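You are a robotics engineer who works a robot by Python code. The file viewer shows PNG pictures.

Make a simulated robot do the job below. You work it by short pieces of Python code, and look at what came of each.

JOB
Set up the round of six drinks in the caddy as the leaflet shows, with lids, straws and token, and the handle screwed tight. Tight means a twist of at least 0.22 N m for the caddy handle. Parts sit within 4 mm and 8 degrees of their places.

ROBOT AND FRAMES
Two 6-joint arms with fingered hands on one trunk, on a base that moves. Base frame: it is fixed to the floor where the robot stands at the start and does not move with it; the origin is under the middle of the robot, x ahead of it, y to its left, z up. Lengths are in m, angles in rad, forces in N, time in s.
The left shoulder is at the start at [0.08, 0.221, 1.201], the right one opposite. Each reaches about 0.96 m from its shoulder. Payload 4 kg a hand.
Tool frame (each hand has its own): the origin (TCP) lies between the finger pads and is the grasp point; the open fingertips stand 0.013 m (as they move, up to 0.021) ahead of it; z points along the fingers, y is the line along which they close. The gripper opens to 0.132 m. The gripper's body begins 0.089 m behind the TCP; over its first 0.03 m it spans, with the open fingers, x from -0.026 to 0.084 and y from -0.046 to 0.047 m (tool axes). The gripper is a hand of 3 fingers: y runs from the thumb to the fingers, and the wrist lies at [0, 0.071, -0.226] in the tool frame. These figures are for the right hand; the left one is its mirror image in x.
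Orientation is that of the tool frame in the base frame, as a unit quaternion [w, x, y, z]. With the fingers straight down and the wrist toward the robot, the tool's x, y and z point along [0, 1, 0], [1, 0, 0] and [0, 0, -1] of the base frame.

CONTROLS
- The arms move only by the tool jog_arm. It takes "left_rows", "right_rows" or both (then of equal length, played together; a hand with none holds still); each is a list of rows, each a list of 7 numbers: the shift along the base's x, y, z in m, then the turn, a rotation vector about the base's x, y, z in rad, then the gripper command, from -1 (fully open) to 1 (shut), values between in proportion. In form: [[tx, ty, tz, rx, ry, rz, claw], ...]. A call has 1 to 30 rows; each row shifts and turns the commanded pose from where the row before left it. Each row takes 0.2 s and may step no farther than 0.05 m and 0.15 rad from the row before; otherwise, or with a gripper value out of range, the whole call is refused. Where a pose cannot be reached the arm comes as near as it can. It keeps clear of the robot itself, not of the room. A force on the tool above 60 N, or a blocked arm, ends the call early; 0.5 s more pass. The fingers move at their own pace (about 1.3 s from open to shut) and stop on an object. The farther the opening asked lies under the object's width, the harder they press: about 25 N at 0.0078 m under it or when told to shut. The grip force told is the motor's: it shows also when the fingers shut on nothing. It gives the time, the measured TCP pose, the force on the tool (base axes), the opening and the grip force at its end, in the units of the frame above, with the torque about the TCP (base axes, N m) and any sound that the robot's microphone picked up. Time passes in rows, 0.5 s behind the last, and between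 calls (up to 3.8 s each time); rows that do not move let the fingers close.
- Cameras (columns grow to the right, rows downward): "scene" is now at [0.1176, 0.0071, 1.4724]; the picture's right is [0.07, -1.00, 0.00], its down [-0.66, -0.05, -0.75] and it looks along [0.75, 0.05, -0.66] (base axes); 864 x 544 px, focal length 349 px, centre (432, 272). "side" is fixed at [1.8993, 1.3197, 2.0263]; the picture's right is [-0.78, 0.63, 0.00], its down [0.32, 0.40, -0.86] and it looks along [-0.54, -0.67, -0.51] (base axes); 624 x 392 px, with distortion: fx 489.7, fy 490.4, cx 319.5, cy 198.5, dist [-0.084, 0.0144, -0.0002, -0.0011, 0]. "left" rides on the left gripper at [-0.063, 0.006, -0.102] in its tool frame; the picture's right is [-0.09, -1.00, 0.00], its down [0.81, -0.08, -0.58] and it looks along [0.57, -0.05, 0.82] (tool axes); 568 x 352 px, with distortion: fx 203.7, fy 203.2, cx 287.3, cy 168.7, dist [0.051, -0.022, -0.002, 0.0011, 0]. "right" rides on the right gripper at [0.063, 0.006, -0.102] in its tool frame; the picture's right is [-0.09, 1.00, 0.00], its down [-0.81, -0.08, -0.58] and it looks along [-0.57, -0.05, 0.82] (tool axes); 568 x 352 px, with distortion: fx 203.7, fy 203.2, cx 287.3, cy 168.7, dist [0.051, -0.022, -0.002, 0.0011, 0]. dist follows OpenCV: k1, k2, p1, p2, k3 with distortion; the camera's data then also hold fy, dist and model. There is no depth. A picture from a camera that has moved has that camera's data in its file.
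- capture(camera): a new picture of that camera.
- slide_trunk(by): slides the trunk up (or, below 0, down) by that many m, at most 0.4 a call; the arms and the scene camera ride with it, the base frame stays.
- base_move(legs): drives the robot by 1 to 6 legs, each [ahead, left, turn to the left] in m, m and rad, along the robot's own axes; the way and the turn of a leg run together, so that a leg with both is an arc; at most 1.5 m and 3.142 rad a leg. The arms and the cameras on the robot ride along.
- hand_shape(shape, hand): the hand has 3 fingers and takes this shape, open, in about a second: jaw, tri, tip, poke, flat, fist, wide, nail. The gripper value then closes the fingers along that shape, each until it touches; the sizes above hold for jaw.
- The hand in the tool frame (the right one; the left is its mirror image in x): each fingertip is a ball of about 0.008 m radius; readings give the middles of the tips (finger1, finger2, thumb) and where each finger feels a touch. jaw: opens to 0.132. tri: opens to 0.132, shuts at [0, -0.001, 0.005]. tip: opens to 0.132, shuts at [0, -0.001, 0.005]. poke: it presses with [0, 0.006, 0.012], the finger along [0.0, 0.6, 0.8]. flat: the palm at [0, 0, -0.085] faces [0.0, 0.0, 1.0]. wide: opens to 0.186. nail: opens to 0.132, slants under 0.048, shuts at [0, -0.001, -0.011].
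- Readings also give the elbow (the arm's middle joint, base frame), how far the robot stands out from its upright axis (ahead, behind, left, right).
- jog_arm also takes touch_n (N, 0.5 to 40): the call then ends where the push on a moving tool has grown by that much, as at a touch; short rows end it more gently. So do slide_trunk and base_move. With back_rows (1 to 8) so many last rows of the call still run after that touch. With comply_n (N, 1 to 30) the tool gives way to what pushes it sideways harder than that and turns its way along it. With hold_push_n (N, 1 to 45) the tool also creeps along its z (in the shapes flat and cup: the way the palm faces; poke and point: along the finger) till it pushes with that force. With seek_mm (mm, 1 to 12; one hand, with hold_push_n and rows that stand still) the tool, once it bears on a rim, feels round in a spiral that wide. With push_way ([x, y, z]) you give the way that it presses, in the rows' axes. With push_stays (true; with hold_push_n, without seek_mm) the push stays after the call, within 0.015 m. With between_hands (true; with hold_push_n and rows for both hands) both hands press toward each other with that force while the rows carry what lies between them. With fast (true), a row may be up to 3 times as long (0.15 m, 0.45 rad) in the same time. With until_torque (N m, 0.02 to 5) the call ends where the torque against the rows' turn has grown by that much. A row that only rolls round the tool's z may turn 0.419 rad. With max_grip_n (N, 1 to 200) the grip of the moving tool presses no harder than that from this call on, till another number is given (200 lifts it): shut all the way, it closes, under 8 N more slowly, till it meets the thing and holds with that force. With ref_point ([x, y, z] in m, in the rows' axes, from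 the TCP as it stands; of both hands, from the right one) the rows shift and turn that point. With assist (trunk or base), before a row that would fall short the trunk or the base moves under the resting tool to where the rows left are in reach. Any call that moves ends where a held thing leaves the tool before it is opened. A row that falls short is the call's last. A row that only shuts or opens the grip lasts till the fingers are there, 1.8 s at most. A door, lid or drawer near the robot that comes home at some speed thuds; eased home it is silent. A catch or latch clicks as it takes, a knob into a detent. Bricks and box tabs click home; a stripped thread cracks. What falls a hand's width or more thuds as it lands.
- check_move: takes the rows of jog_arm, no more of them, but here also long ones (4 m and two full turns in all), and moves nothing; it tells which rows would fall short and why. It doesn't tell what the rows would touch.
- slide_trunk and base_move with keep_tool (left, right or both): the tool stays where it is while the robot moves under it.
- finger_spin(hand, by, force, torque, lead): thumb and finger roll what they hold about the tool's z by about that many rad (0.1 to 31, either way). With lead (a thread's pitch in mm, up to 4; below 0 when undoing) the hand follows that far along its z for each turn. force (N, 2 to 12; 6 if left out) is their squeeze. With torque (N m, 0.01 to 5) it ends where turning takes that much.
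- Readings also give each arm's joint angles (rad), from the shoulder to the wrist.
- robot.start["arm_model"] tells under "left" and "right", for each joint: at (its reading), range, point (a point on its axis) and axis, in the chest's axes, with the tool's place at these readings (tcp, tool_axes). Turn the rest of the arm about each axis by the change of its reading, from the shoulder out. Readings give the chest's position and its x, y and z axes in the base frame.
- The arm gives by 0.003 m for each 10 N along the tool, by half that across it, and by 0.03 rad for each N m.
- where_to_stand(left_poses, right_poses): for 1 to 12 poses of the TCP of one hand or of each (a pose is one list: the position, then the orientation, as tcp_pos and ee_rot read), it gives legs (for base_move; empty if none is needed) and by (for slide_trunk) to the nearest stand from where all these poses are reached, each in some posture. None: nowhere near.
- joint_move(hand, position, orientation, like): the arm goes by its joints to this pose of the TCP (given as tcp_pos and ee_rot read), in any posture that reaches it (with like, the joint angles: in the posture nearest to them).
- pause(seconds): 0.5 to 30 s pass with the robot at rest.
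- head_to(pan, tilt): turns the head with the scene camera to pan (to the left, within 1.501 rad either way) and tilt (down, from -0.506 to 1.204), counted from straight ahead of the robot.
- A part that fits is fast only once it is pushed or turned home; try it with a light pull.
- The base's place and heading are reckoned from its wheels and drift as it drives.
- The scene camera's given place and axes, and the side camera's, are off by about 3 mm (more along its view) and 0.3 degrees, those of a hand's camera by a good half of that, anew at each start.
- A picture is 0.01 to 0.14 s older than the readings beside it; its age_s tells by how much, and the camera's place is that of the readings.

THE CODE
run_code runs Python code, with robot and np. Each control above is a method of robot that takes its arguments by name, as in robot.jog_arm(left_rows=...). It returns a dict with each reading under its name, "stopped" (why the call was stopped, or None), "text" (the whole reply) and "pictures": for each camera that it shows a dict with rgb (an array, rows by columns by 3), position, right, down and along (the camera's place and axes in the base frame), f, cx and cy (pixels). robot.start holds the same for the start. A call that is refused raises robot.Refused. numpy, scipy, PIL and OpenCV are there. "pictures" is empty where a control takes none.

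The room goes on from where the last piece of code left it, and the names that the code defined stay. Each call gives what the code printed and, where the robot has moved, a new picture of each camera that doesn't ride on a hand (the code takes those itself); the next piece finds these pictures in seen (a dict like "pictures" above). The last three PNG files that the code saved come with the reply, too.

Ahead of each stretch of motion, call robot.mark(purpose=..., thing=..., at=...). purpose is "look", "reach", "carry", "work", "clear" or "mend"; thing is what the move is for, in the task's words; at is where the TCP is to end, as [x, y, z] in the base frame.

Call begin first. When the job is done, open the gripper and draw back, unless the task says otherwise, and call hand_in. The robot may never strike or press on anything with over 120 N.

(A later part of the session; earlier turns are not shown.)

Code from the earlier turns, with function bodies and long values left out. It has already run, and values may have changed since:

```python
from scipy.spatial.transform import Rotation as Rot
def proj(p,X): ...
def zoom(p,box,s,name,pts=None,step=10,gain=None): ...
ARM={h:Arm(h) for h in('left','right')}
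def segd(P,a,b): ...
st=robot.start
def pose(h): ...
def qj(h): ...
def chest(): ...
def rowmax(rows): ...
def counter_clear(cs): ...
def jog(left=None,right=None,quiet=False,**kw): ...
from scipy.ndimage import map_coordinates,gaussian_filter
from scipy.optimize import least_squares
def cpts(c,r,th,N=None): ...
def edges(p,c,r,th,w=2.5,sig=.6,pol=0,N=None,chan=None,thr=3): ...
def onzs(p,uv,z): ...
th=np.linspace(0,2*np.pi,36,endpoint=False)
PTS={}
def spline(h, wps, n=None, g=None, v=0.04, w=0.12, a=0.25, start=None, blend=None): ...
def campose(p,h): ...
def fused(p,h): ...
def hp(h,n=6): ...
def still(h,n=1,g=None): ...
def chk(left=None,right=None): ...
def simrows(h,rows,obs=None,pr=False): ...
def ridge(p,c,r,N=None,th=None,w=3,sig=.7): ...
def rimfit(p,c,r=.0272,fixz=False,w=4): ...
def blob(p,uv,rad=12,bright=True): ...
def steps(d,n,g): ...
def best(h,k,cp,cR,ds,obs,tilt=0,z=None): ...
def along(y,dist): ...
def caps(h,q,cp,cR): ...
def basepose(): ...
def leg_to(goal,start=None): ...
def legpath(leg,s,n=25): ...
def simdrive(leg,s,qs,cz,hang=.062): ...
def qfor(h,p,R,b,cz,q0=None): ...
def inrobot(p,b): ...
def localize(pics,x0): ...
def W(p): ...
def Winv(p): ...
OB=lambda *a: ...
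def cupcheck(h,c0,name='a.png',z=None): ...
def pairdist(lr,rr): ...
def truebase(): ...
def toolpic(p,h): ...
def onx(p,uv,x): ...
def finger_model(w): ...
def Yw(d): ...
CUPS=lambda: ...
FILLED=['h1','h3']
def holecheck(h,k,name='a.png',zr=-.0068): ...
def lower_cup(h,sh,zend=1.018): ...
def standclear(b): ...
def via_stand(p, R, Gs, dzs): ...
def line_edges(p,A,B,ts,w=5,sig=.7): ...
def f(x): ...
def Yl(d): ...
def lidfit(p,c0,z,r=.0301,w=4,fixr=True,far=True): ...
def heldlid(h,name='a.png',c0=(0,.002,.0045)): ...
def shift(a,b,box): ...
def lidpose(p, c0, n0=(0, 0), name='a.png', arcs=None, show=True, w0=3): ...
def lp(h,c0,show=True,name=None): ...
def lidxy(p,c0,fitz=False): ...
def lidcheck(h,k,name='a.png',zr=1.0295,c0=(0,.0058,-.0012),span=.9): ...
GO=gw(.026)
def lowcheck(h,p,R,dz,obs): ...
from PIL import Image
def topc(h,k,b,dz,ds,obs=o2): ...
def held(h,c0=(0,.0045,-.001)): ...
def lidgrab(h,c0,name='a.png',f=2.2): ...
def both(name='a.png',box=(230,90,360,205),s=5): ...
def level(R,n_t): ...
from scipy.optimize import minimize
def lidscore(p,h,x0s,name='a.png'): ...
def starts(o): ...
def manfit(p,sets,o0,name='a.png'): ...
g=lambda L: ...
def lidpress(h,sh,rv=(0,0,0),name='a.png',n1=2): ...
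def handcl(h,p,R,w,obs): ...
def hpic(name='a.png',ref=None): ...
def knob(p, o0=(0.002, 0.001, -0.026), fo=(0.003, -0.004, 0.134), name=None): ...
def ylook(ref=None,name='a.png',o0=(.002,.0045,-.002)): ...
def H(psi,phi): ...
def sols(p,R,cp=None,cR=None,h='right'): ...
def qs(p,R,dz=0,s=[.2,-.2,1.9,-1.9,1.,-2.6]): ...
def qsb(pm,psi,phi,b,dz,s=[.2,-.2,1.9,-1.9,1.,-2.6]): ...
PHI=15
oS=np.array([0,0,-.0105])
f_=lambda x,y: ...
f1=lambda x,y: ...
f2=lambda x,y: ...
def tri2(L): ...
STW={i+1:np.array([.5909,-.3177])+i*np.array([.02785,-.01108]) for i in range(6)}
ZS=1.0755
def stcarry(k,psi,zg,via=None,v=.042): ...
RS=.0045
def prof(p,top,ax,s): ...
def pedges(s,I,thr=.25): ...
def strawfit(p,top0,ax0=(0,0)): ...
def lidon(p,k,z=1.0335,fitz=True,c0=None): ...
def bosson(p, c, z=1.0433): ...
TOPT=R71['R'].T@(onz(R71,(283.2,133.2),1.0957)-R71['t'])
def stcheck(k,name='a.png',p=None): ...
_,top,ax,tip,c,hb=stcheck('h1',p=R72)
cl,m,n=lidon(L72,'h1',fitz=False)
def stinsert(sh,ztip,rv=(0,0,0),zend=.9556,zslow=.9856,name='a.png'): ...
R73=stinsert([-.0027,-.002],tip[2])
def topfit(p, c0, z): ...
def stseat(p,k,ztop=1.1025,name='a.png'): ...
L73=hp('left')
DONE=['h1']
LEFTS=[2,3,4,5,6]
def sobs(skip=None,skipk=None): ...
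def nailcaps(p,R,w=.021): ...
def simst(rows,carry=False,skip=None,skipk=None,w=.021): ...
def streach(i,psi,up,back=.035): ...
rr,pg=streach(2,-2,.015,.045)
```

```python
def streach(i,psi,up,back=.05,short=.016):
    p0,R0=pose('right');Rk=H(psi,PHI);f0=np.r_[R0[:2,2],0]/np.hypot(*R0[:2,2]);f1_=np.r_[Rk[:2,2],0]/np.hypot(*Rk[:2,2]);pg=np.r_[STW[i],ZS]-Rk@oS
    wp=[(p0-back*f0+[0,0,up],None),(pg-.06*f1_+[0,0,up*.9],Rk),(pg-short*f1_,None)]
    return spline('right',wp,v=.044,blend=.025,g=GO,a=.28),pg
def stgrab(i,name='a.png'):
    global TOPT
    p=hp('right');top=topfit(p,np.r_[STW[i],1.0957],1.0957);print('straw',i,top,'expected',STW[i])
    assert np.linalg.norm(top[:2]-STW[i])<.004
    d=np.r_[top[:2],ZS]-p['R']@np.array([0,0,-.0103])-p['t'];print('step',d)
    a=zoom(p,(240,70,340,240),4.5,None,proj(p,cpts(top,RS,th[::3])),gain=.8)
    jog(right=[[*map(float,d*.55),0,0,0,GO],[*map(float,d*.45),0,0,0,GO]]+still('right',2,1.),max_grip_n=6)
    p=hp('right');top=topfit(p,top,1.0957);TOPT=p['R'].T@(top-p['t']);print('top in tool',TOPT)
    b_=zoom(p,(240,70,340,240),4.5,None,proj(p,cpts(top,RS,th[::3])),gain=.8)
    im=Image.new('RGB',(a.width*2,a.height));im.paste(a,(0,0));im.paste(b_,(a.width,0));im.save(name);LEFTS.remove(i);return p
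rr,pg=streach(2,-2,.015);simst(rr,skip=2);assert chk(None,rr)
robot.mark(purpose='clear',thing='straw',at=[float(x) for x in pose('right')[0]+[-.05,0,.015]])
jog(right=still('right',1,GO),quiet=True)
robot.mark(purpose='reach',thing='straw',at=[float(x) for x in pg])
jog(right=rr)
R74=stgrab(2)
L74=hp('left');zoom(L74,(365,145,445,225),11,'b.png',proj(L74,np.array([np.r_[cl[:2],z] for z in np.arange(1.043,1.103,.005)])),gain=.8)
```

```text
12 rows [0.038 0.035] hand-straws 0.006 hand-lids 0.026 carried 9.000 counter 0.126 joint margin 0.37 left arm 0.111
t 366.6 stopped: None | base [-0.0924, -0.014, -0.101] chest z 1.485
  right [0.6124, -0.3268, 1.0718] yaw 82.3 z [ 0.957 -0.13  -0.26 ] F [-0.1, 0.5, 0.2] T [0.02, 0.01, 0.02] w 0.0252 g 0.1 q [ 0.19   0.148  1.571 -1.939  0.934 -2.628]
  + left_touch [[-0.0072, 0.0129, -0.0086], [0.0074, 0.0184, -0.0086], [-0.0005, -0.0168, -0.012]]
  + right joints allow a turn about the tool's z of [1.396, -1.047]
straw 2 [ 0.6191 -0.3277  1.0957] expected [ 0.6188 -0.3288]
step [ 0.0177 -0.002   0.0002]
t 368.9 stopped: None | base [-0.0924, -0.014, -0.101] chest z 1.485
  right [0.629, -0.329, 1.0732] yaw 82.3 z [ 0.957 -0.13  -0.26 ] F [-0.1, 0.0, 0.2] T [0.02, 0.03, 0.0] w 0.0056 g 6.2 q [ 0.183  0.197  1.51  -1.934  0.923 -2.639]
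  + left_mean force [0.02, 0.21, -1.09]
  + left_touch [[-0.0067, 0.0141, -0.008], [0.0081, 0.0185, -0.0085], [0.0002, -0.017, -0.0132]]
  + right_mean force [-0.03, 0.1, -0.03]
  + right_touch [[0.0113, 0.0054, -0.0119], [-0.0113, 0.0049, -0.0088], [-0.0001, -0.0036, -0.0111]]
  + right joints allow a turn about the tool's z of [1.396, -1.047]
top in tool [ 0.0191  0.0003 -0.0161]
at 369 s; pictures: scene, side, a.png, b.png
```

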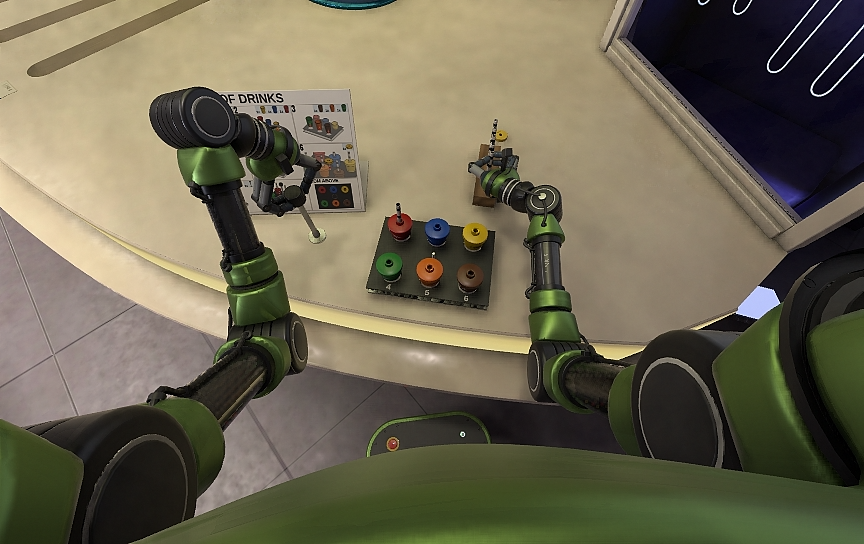

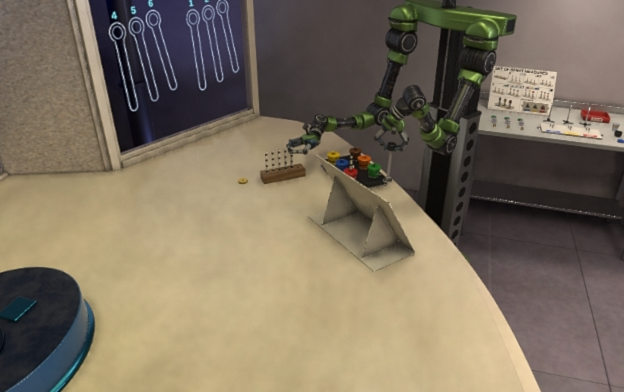

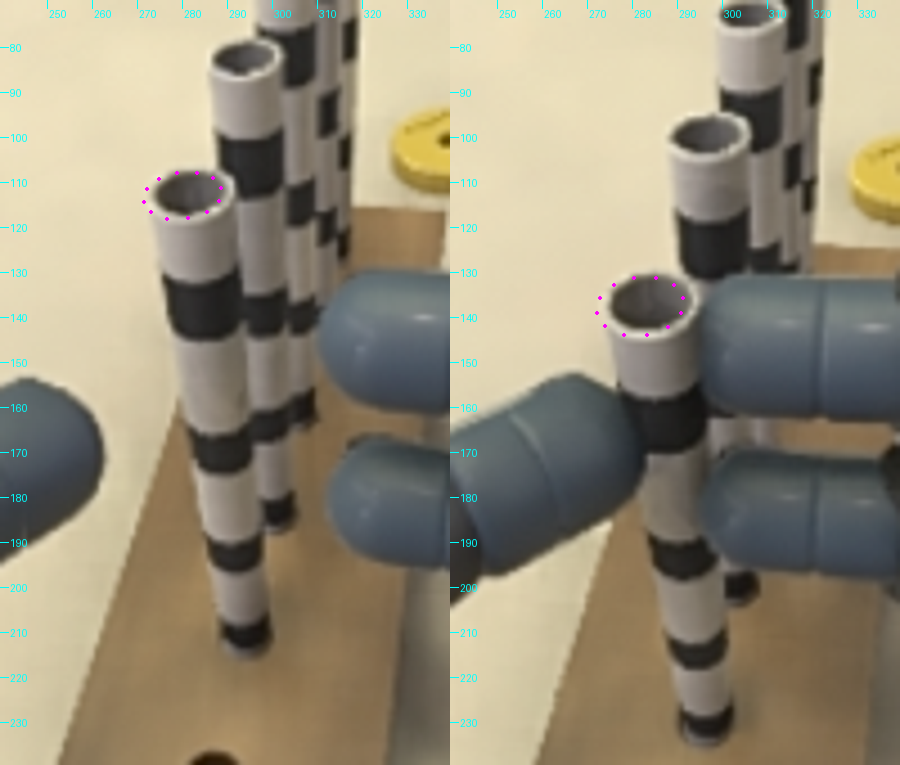

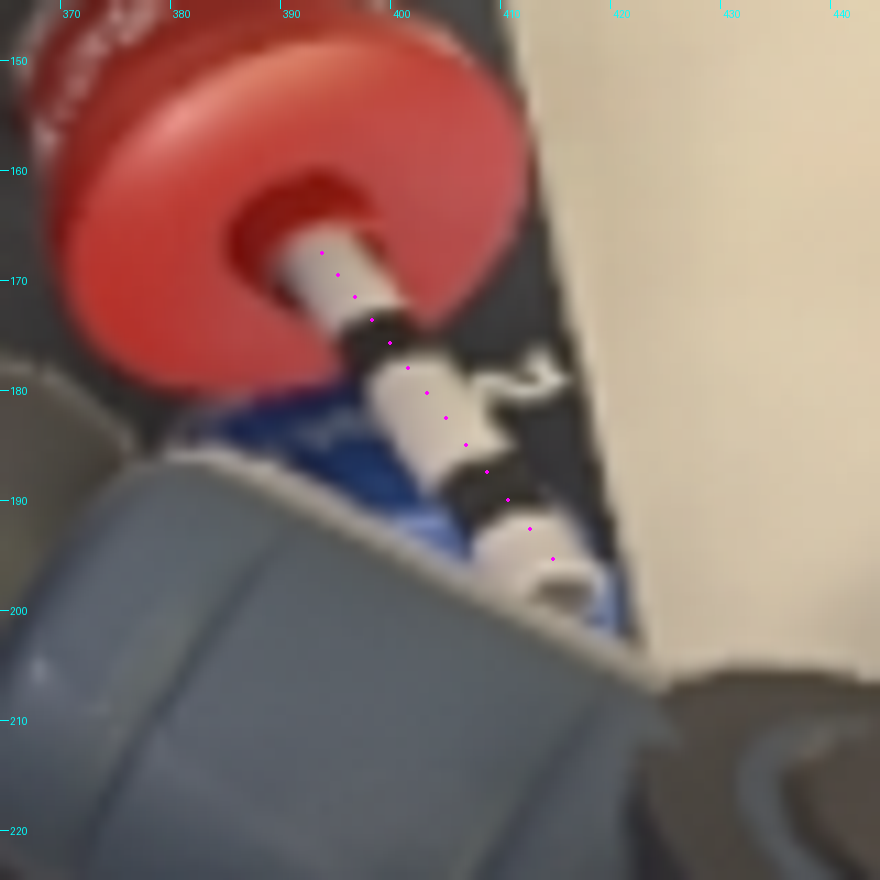

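```python
def topfit(p,c0,z):
    g=np.log(gaussian_filter(p['rgb'].astype(float).sum(2),.4)+30);a=np.linspace(0,2*np.pi,32,endpoint=False)
    def f(u):
        q=np.r_[u/1000+c0[:2],z];I=lambda r:map_coordinates(g,proj(p,cpts(q,r,a)).T[::-1],order=1)
        return np.tanh((I(.0031)-I(.0042))/.25).mean()
    s=min((minimize(f,x0,method='Nelder-Mead',options=dict(initial_simplex=np.r_[[x0],x0+np.eye(2)*.6],xatol=.02)) for x0 in np.array([[0,0],[1.5,0],[-1.5,0],[0,1.5],[0,-1.5],[2.5,2],[-2.5,-2],[2.5,-2],[-2.5,2]])),key=lambda s:s.fun);return np.r_[s.x/1000+c0[:2],z]
top=topfit(R74,np.r_[STW[2],1.0957],1.0957);TOPT=R74['R'].T@(top-R74['t']);print(TOPT,proj(R74,top))
OFF=np.array([-.002,-.002])
def stcarry(k,psi,via=None,v=.042):
    p0,R0=pose('right');Rk=H(psi,PHI);pk=np.r_[W(PTS[k])[:2]+OFF,1.0957+.101]-Rk@TOPT
    wp=[(np.r_[p0[:2],pk[2]+.008],None)]+[(np.r_[x,1.0957+.107]-Rk@TOPT,Rk) for x in via or []]+[(pk,Rk)]
    return spline('right',wp,v=v,blend=.04,g=1.),pk
rr,pk=stcarry('h2',8);simst(rr,True,w=.012);assert chk(None,rr)
robot.mark(purpose='carry',thing='straw',at=[float(x) for x in pk-[0,0,.095]])
jog(right=rr)
p,top,ax,tip,c,hb=stcheck('h2')
```

```text
[ 0.0192  0.0015 -0.0157] [[284.2659 136.4964]]
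11 rows [0.037 0.028] hand-straws 0.013 hand-lids 0.063 carried 0.021 counter 0.132 joint margin 0.36 left arm 0.148
t 371.7 stopped: None | base [-0.0924, -0.014, -0.101] chest z 1.485
  right [0.4807, -0.1527, 1.1743] yaw 92.2 z [ 0.967  0.035 -0.254] F [-0.5, -0.5, -0.7] T [0.02, 0.02, 0.0] w 0.0055 g 5.8 q [-0.141 -0.161  2.213 -2.253  0.963 -2.185]
  + left_touch [[-0.0071, 0.0141, -0.0086], [0.0078, 0.018, -0.0078], [0.0002, -0.0169, -0.0114]]
  + right_touch [[0.0112, 0.0049, -0.0123], [-0.0113, 0.0055, -0.0081], [0.0, -0.0038, -0.0106]]
  + right joints allow a turn about the tool's z of [1.047, -0.873]
top [ 0.4688 -0.1539  1.1972] axis [ 0.0256 -0.0091 -0.9996] tip [ 0.4723 -0.1551  1.0573] 0.58
lid [ 0.4698 -0.1535  1.0335] 0.27 [21, 21] free z [ 0.4708 -0.1532  1.0269] boss [ 0.4681 -0.1533  1.0433] map [ 0.472 -0.152] shift [-0.0025  0.0017] [-0.0042  0.0018]
at 372 s; pictures: scene, side, a.png
```

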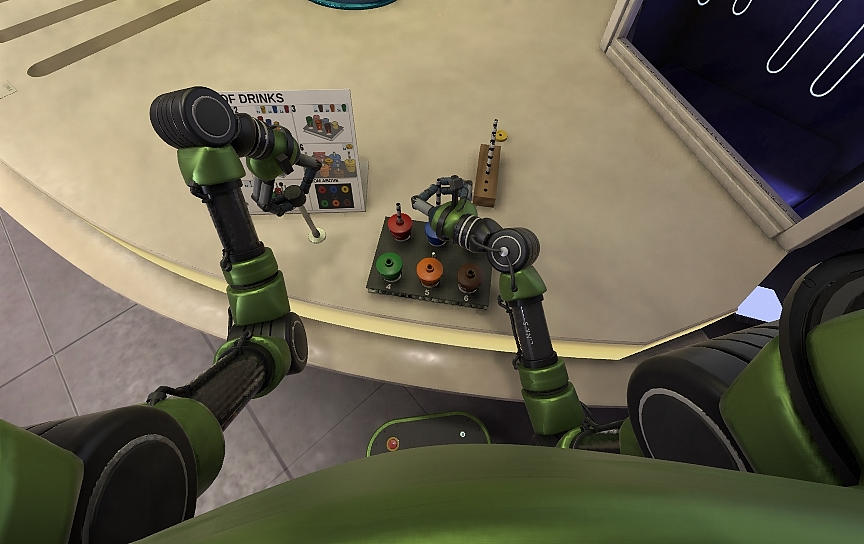

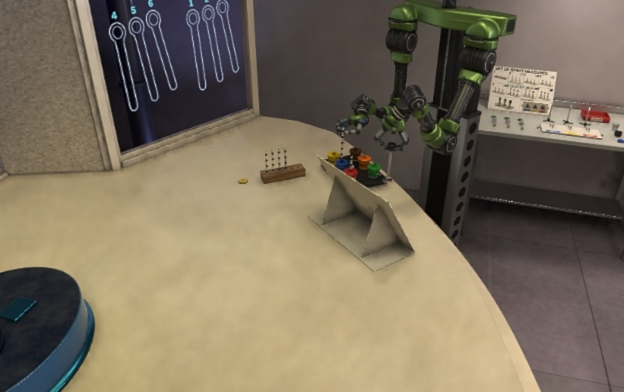

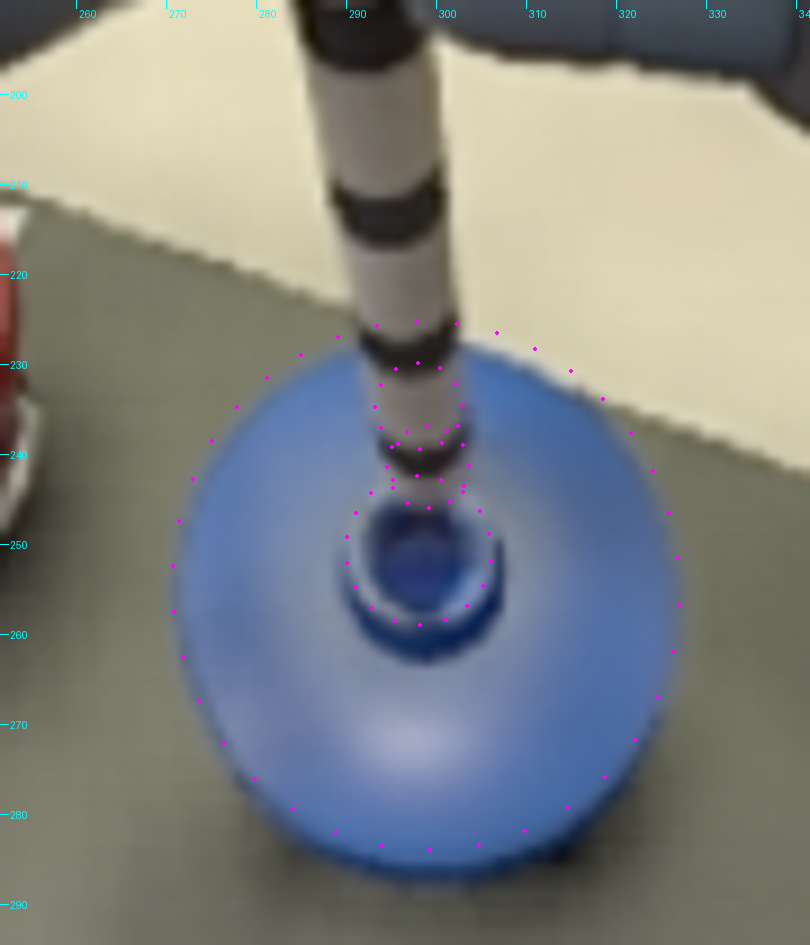

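```python
def stgo(p,top,ax,tip,c,hb,zfloor=.9625):
    rv=np.cross(ax,[0,0,-1.])*.85;tip2=p['t']+Rot.from_rotvec(rv).as_matrix()@(tip-p['t']);sh=(c[:2]*.4+hb[:2]*.6)-tip2[:2];print('rv',rv,'shift',sh)
    assert np.linalg.norm(sh)<.007 and np.linalg.norm(rv)<.1
    return stinsert(sh,tip[2],rv=rv,zend=zfloor-.006,zslow=zfloor+.009)
R75=stgo(p,top,ax,tip,c,hb);stseat(R75,'h2',name='b.png');
```

```text
rv [0.0077 0.0217 0.    ] shift [-0.001   0.0008]
t 377.3 stopped: stopped in row 15 (right hand): the force on the tool changed by as much as was asked; the commanded pose now lies on the row's line, as far along as the tool got | base [-0.0924, -0.014, -0.101] chest z 1.4849
  right [0.4799, -0.1512, 1.0789] yaw 91.9 z [ 0.959  0.036 -0.28 ] F [0.2, 0.4, 0.5] T [-0.03, 0.05, 0.02] w 0.0053 g 6.7 q [-0.141 -0.216  1.99  -2.07   0.817 -2.454]
  + left_touch [[-0.0072, 0.014, -0.0086], [0.0083, 0.0179, -0.0076], [0.0007, -0.0165, -0.0122]]
  + right_touch [[0.0116, 0.0054, -0.0124], [-0.0149, 0.0048, -0.0047], [0.0002, -0.004, -0.0103]]
  + right joints allow a turn about the tool's z of [1.047, -1.047]
  + stopped in row 15 (right hand) the force on the tool changed by as much as was asked; the commanded pose now lies on the row's line, as far along as the tool got
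tip z by the arm 0.9621 heard None
top [ 0.4712 -0.1528  1.1025] (held: [ 0.4694 -0.1535  1.1019] ) lid [ 0.4691 -0.1529  1.0335] free [ 0.4696 -0.1528  1.0318] top-lid [0.0021 0.0001]
at 377 s; pictures: scene, side, a.png, b.png
```

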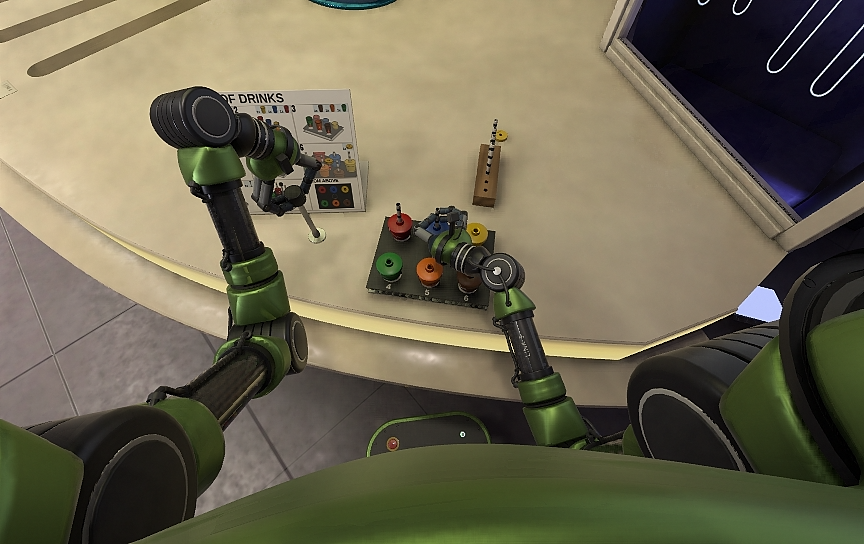

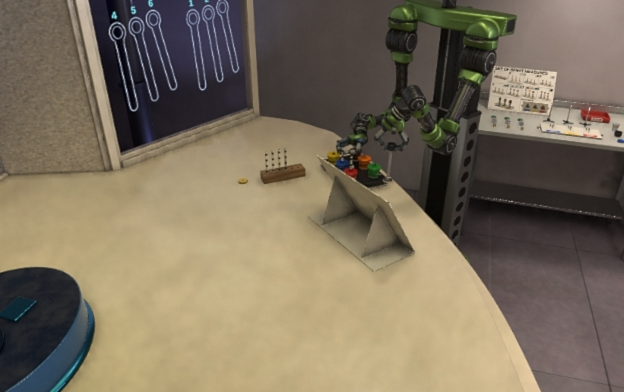

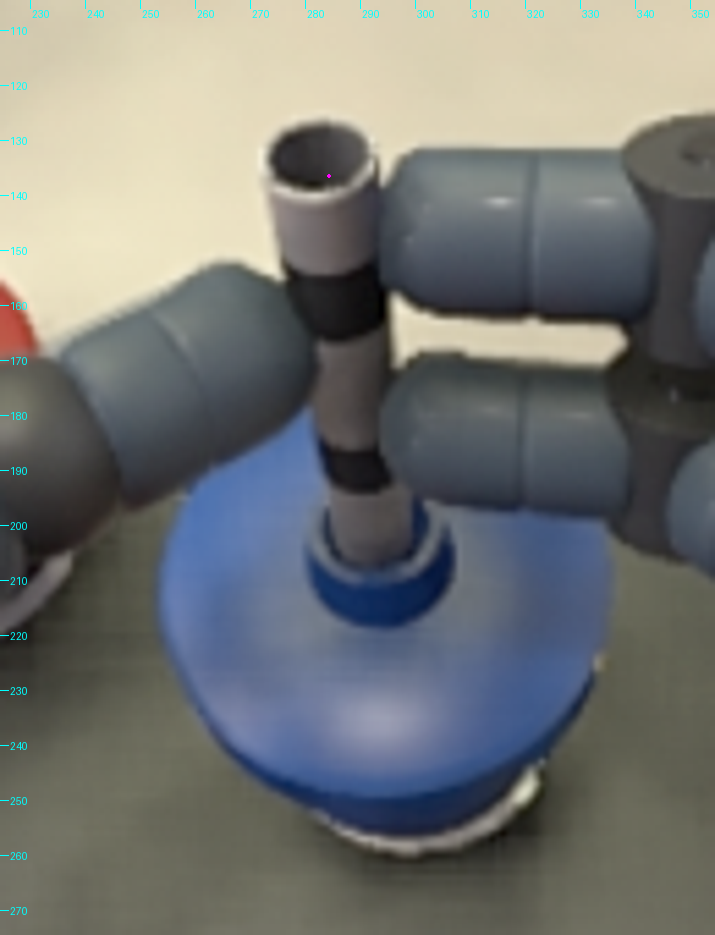

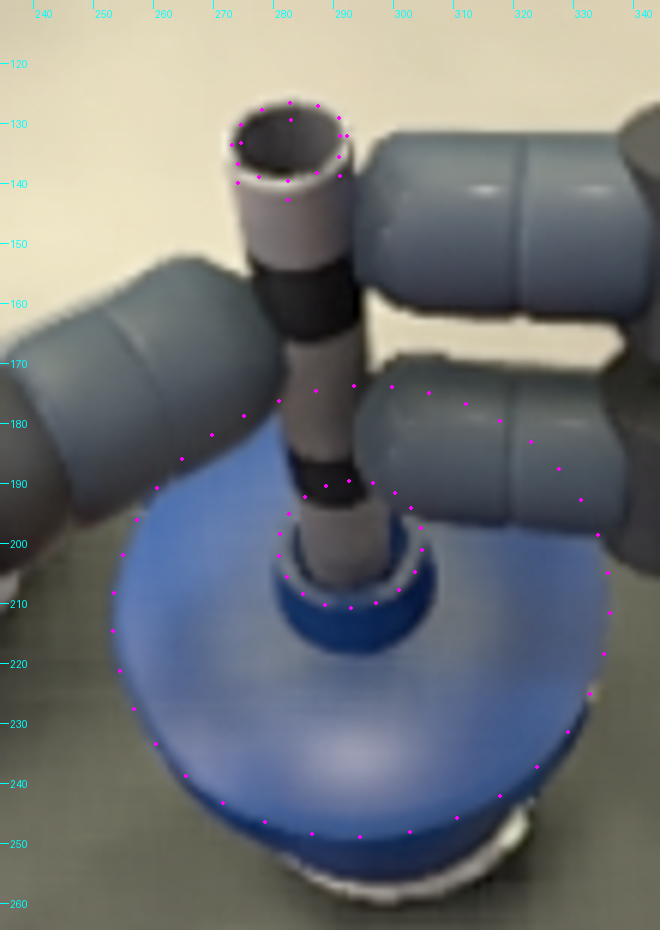

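```python
DONE.append('h2')
def stnext(i,psi,up,back=.05):
    rr,pg=streach(i,psi,up,back);m=simst(rr,skip=i);assert chk(None,rr) and m[0]>.005 and m[1]>.012
    robot.mark(purpose='clear',thing='straw',at=[float(x) for x in pose('right')[0]+[-back,0,up]])
    jog(right=still('right',1,GO),quiet=True)
    robot.mark(purpose='reach',thing='straw',at=[float(x) for x in pg])
    jog(right=rr);p=stgrab(i,'b.png')
    assert all(x is not None for x in st['right_touch']) and .003<st['right_width']<.009
    return p
def sttake(k,psi,via=None):
    rr,pk=stcarry(k,psi,via);m=simst(rr,True,w=.012);assert chk(None,rr) and m[0]>.008 and m[2]>.015
    robot.mark(purpose='carry',thing='straw',at=[float(x) for x in pk-[0,0,.095]])
    r=jog(right=rr);assert not r['stopped']
    return stcheck(k)
stnext(3,-2,.015)
Q=sttake('h3',5)
```

```text
11 rows [0.039 0.027] hand-straws 0.004 hand-lids 0.028 carried 9.000 counter 0.126 joint margin 0.33 left arm 0.178
Traceback (most recent call last):
  File "code163", line 15, in <module>
    stnext(3,-2,.015)
    ~~~~~~^^^^^^^^^^^
  File "code163", line 3, in stnext
    rr,pg=streach(i,psi,up,back);m=simst(rr,skip=i);assert chk(None,rr) and m[0]>.005 and m[1]>.012
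                                                           ^^^^^^^^^^^^^^^^^^^^^^^^^^^^^^^^^^^^^^^^
AssertionError
at 377 s; pictures: scene, side
```

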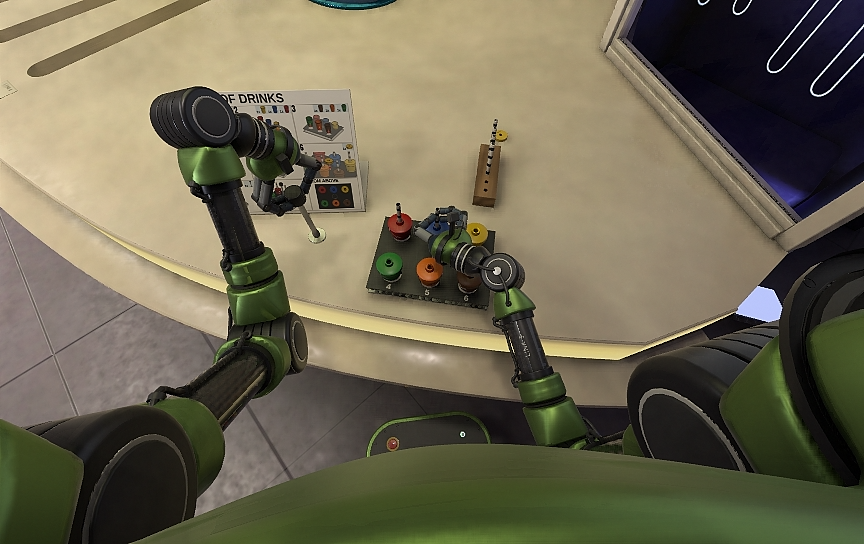

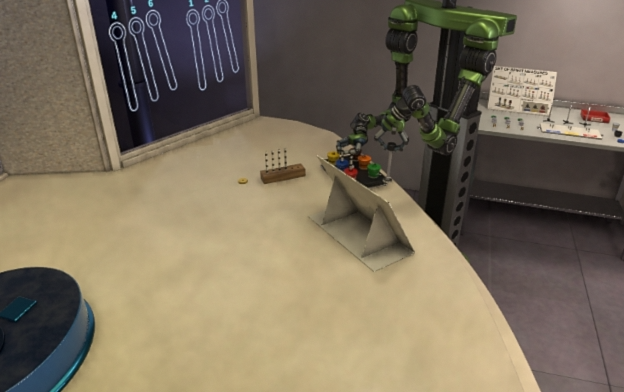

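```python
def streach(i,psi,up=.06,back=.03,short=.016):
    p0,R0=pose('right');Rk=H(psi,PHI);f0=np.r_[R0[:2,2],0]/np.hypot(*R0[:2,2]);f1_=np.r_[Rk[:2,2],0]/np.hypot(*Rk[:2,2]);pg=np.r_[STW[i],ZS]-Rk@oS
    a=p0-back*f0+[0,0,up];e=pg-.05*f1_+[0,0,.004];u=e-a;u[2]=0;u/=np.linalg.norm(u)
    wp=[(a,None),(np.r_[(e-.075*u)[:2],a[2]-.002],Rk),(e,None),(pg-short*f1_,None)]
    return spline('right',wp,v=.046,blend=.025,g=GO,a=.25),pg
def stnext(i,psi,up=.065,back=.025):
    rr,pg=streach(i,psi,up,back);m=simst(rr,skip=i);assert chk(None,rr) and m[0]>.005 and m[1]>.012
    p0,R0=pose('right');sv=(st['right_tcp_pos']);
    robot.mark(purpose='clear',thing='straw',at=[float(x) for x in pose('right')[0]+[-back,0,up]])
    jog(right=still('right',1,GO),quiet=True)
    robot.mark(purpose='reach',thing='straw',at=[float(x) for x in pg])
    jog(right=rr);p=stgrab(i,'b.png')
    assert all(x is not None for x in st['right_touch']) and .003<st['right_width']<.009
    return p
def rowclear(rows,skip):
    p,R=pose('right');so=sobs(skip);o=[]
    for r in rows:
        p=p+np.array(r[:3]);R=Rot.from_rotvec(np.array(r[3:6])).as_matrix()@R;o.append(round(min(segd(so,a,b)-rr for a,b,rr in nailcaps(p,R))-RS,3))
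    return o
rr,pg=streach(3,-2,.06,.025);o=rowclear(rr,3);print(o);assert min(o[2:])>.015
stnext(3,-2,.06)
Q=sttake('h3',5)
```

```text
[np.float64(0.008), np.float64(0.017), np.float64(0.028), np.float64(0.034), np.float64(0.04), np.float64(0.067), np.float64(0.091), np.float64(0.068), np.float64(0.043), np.float64(0.031)]
10 rows [0.043 0.045] hand-straws 0.007 hand-lids 0.030 carried 9.000 counter 0.126 joint margin 0.33 left arm 0.165
t 381.8 stopped: None | base [-0.0924, -0.014, -0.101] chest z 1.4853
  right [0.6409, -0.3396, 1.0711] yaw 82.4 z [ 0.958 -0.128 -0.257] F [-0.6, -0.1, 0.0] T [-0.04, -0.02, -0.03] w 0.0246 g 0.0 q [ 0.197  0.236  1.454 -1.915  0.93  -2.672]
  + left_touch [[-0.0068, 0.014, -0.0077], [0.0078, 0.0181, -0.0079], [-0.0005, -0.0167, -0.0117]]
  + right joints allow a turn about the tool's z of [1.396, -1.047]
straw 3 [ 0.6455 -0.3406  1.0957] expected [ 0.6466 -0.3399]
step [ 0.0154 -0.0018  0.0011]
t 384.2 stopped: None | base [-0.0924, -0.014, -0.101] chest z 1.4853
  right [0.6563, -0.3419, 1.0742] yaw 82.4 z [ 0.958 -0.128 -0.257] F [0.0, -0.2, -0.1] T [-0.03, -0.03, 0.0] w 0.0057 g 5.7 q [ 0.192  0.278  1.401 -1.909  0.922 -2.681]
  + left_mean force [0.05, -0.19, -1.53]
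  + left_touch [[-0.007, 0.0145, -0.0076], [0.0082, 0.0174, -0.008], [0.0, -0.0167, -0.0112]]
  + right_mean force [0.06, 0.23, 0.22]
  + right_touch [[0.0109, 0.0046, -0.0105], [-0.0137, 0.0041, -0.0056], [0.001, -0.0046, -0.0099]]
  + right joints allow a turn about the tool's z of [1.396, -1.047]
top in tool [ 0.0184  0.0009 -0.0134]
11 rows [0.038 0.019] hand-straws 0.014 hand-lids 0.081 carried 0.019 counter 0.128 joint margin 0.27 left arm 0.24
t 387.0 stopped: None | base [-0.0924, -0.014, -0.101] chest z 1.4847
  right [0.4421, -0.2375, 1.1755] yaw 89.2 z [ 0.965 -0.014 -0.263] F [0.0, 0.2, 0.3] T [0.03, 0.01, 0.04] w 0.0058 g 6.3 q [ 0.138 -0.255  2.302 -2.08   1.134 -2.311]
  + left_touch [[-0.0066, 0.0139, -0.0083], [0.008, 0.0183, -0.0081], [-0.0002, -0.0157, -0.0127]]
  + right_touch [[0.0108, 0.0051, -0.0117], [-0.013, 0.0045, -0.0063], [0.0004, -0.0055, -0.0095]]
  + right joints allow a turn about the tool's z of [1.222, -1.047]
top [ 0.4325 -0.2384  1.1968] axis [-0.0201  0.0083 -0.9998] tip [ 0.4297 -0.2372  1.0568] 0.57
lid [ 0.4363 -0.24    1.0335] 0.4 [20, 23] free z [ 0.4367 -0.2395  1.0285] boss [ 0.4348 -0.2393  1.0433] map [ 0.4369 -0.2372] shift [ 0.0066 -0.0028] [ 0.0051 -0.0021]
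at 387 s; pictures: scene, side, b.png, a.png
```

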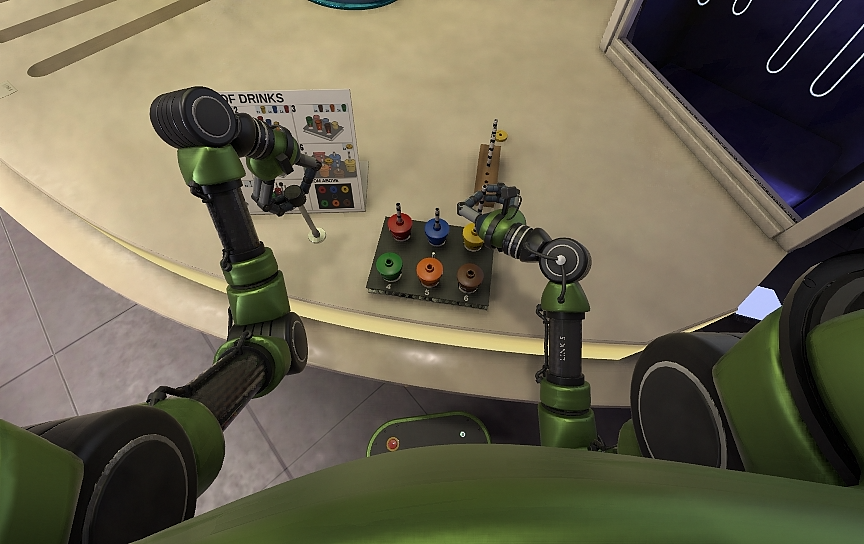

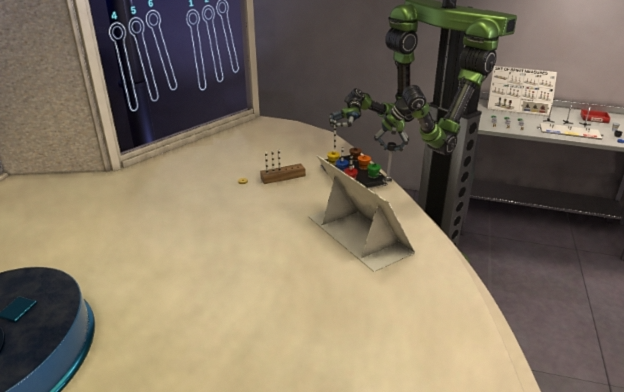

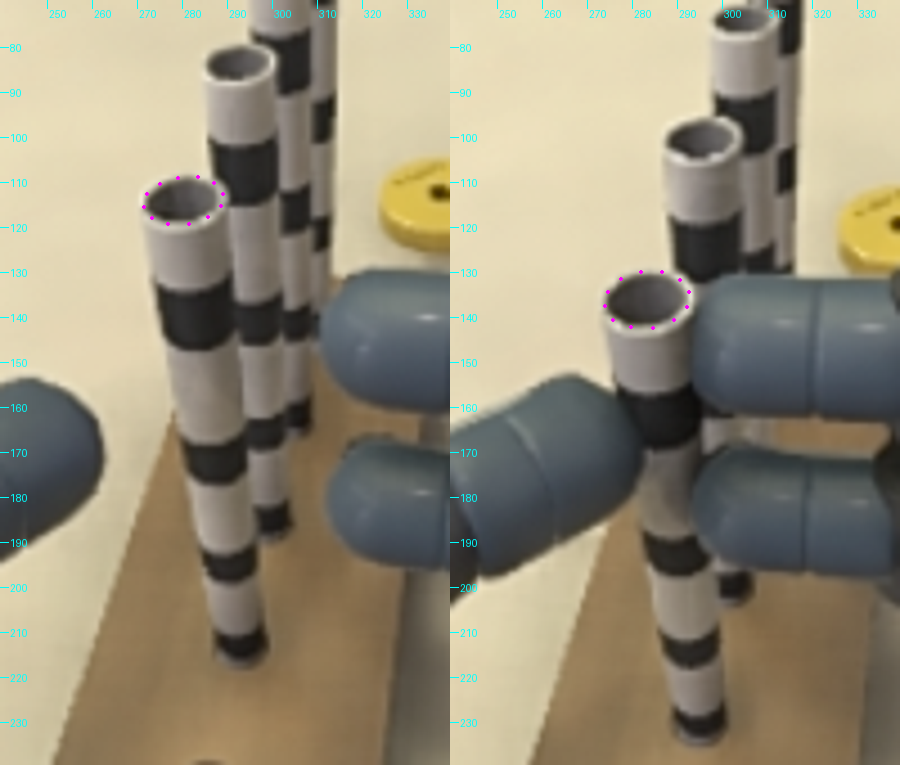

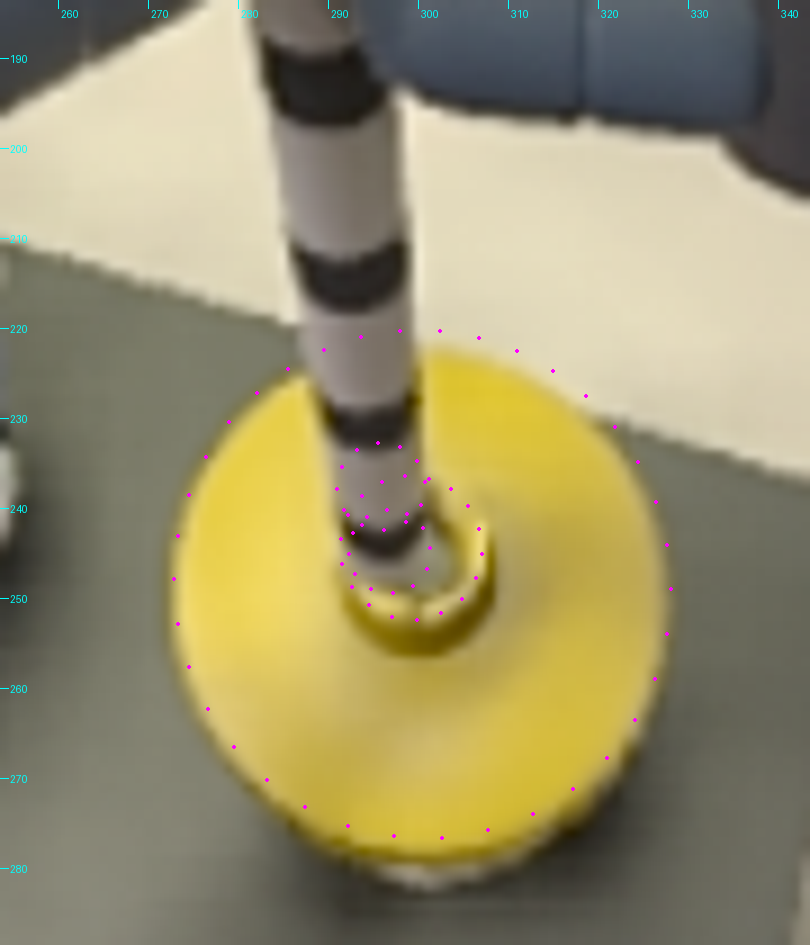

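```python
R76=stgo(*Q);stseat(R76,'h3',name='b.png');
```

```text
rv [-0.0071 -0.0171 -0.    ] shift [ 0.0036 -0.0016]
t 392.7 stopped: stopped in row 15 (right hand): the force on the tool changed by as much as was asked; the commanded pose now lies on the row's line, as far along as the tool got | base [-0.0924, -0.014, -0.101] chest z 1.4846
  right [0.447, -0.2399, 1.0798] yaw 89.2 z [ 0.97  -0.014 -0.243] F [-0.1, 1.1, -0.7] T [-0.01, 0.02, -0.01] w 0.005 g 6.7 q [ 0.14  -0.302  2.044 -1.913  0.998 -2.655]
  + left_touch [[-0.0067, 0.0139, -0.0081], [0.0085, 0.0178, -0.008], [-0.0005, -0.0168, -0.0123]]
  + right_touch [[0.0111, 0.0044, -0.0109], [-0.0124, 0.004, -0.0052], [0.0012, -0.0048, -0.0088]]
  + right joints allow a turn about the tool's z of [1.396, -1.047]
  + stopped in row 15 (right hand) the force on the tool changed by as much as was asked; the commanded pose now lies on the row's line, as far along as the tool got
tip z by the arm 0.9612 heard None
top [ 0.4379 -0.2404  1.1025] (held: [ 0.4377 -0.2405  1.1009] ) lid [ 0.4351 -0.2403  1.0335] free [ 0.4357 -0.24    1.0314] top-lid [ 0.0028 -0.0001]
at 393 s; pictures: scene, side, a.png, b.png
```

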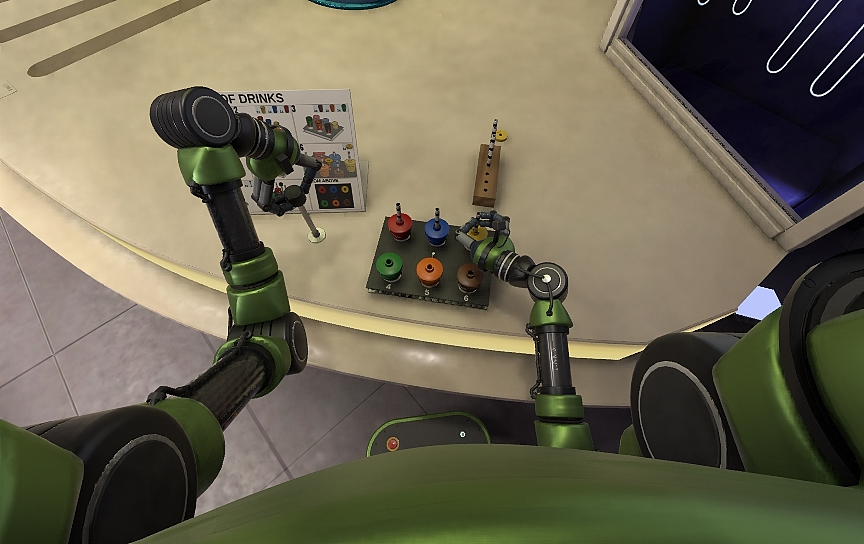

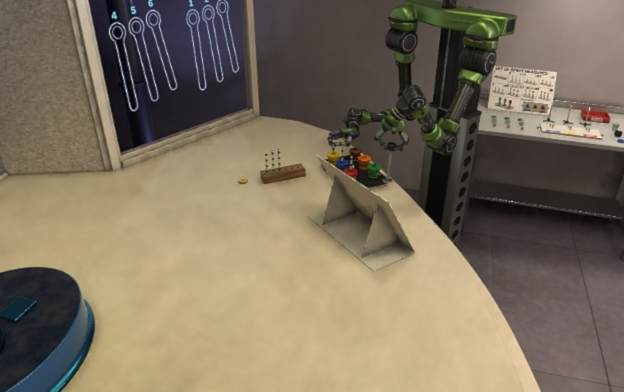

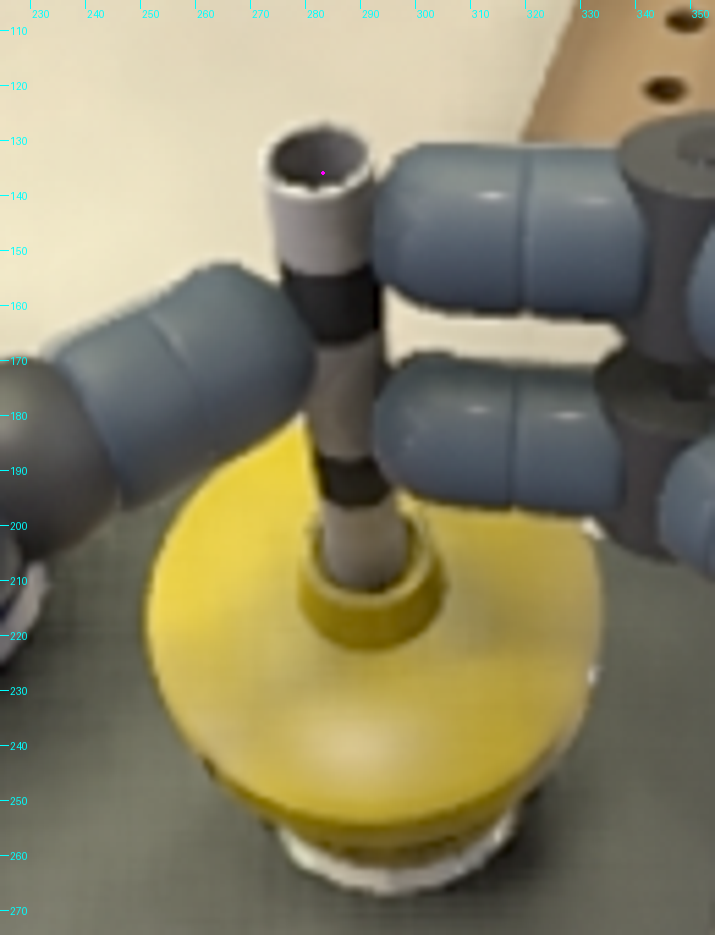

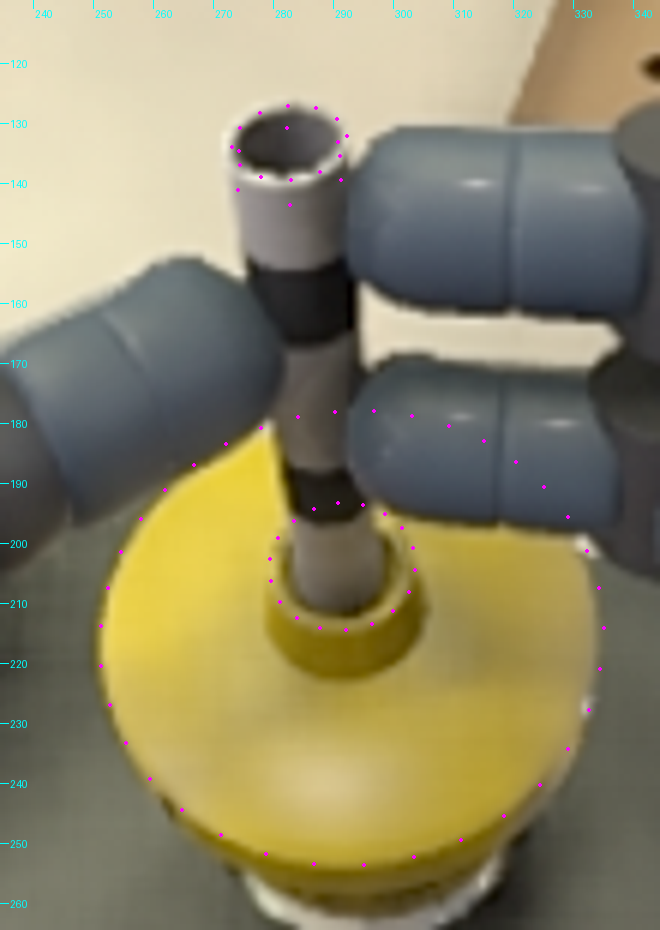

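```python
DONE.append('h3')
rr,pg=streach(4,-5,.06,.025);o=rowclear(rr,4);print(o);assert min(o[2:])>.015
stnext(4,-5,.06)
hx=lambda k:W(PTS[k])[:2]
rr,pk=stcarry('h4',22,[(hx('h1')+hx('h2'))/2]);simst(rr,True,w=.012)
```

```text
[np.float64(0.005), np.float64(0.018), np.float64(0.028), np.float64(0.04), np.float64(0.044), np.float64(0.06), np.float64(0.075), np.float64(0.07), np.float64(0.043), np.float64(0.032)]
10 rows [0.043 0.046] hand-straws 0.005 hand-lids 0.032 carried 9.000 counter 0.125 joint margin 0.33 left arm 0.254
t 396.5 stopped: None | base [-0.0924, -0.014, -0.101] chest z 1.4841
  right [0.6675, -0.3486, 1.0736] yaw 79.4 z [ 0.949 -0.177 -0.262] F [0.0, -0.2, -0.2] T [0.0, 0.01, 0.01] w 0.026 g 0.1 q [ 0.178  0.302  1.367 -1.925  0.857 -2.662]
  + left_touch [[-0.0065, 0.0145, -0.0073], [0.0083, 0.0174, -0.0085], [0.0003, -0.017, -0.0125]]
  + right joints allow a turn about the tool's z of [1.222, -1.047]
straw 4 [ 0.6739 -0.3518  1.0957] expected [ 0.6744 -0.3509]
step [ 0.0165 -0.0045 -0.0004]
t 398.5 stopped: None | base [-0.0924, -0.014, -0.101] chest z 1.4841
  right [0.6852, -0.3536, 1.0711] yaw 79.4 z [ 0.949 -0.177 -0.262] F [0.2, 0.3, 0.5] T [0.01, -0.01, -0.03] w 0.0048 g 6.1 q [ 0.178  0.354  1.29  -1.906  0.848 -2.691]
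  + left_mean force [-0.14, -0.35, -1.51]
  + left_touch [[-0.0069, 0.0137, -0.0083], [0.0084, 0.0185, -0.0084], [-0.0004, -0.0167, -0.012]]
  + right_mean force [0.21, 0.24, 0.13]
  + right_touch [[0.0105, 0.0051, -0.0121], [-0.0108, 0.0039, -0.0087], [-0.0001, -0.0037, -0.011]]
  + right joints allow a turn about the tool's z of [1.222, -1.047]
top in tool [ 0.0204  0.0013 -0.0169]
17 rows [0.039 0.06 ] hand-straws 0.013 hand-lids 0.093 carried 0.021 counter 0.124 joint margin 0.29 left arm 0.081
at 399 s; pictures: scene, side, b.png
```

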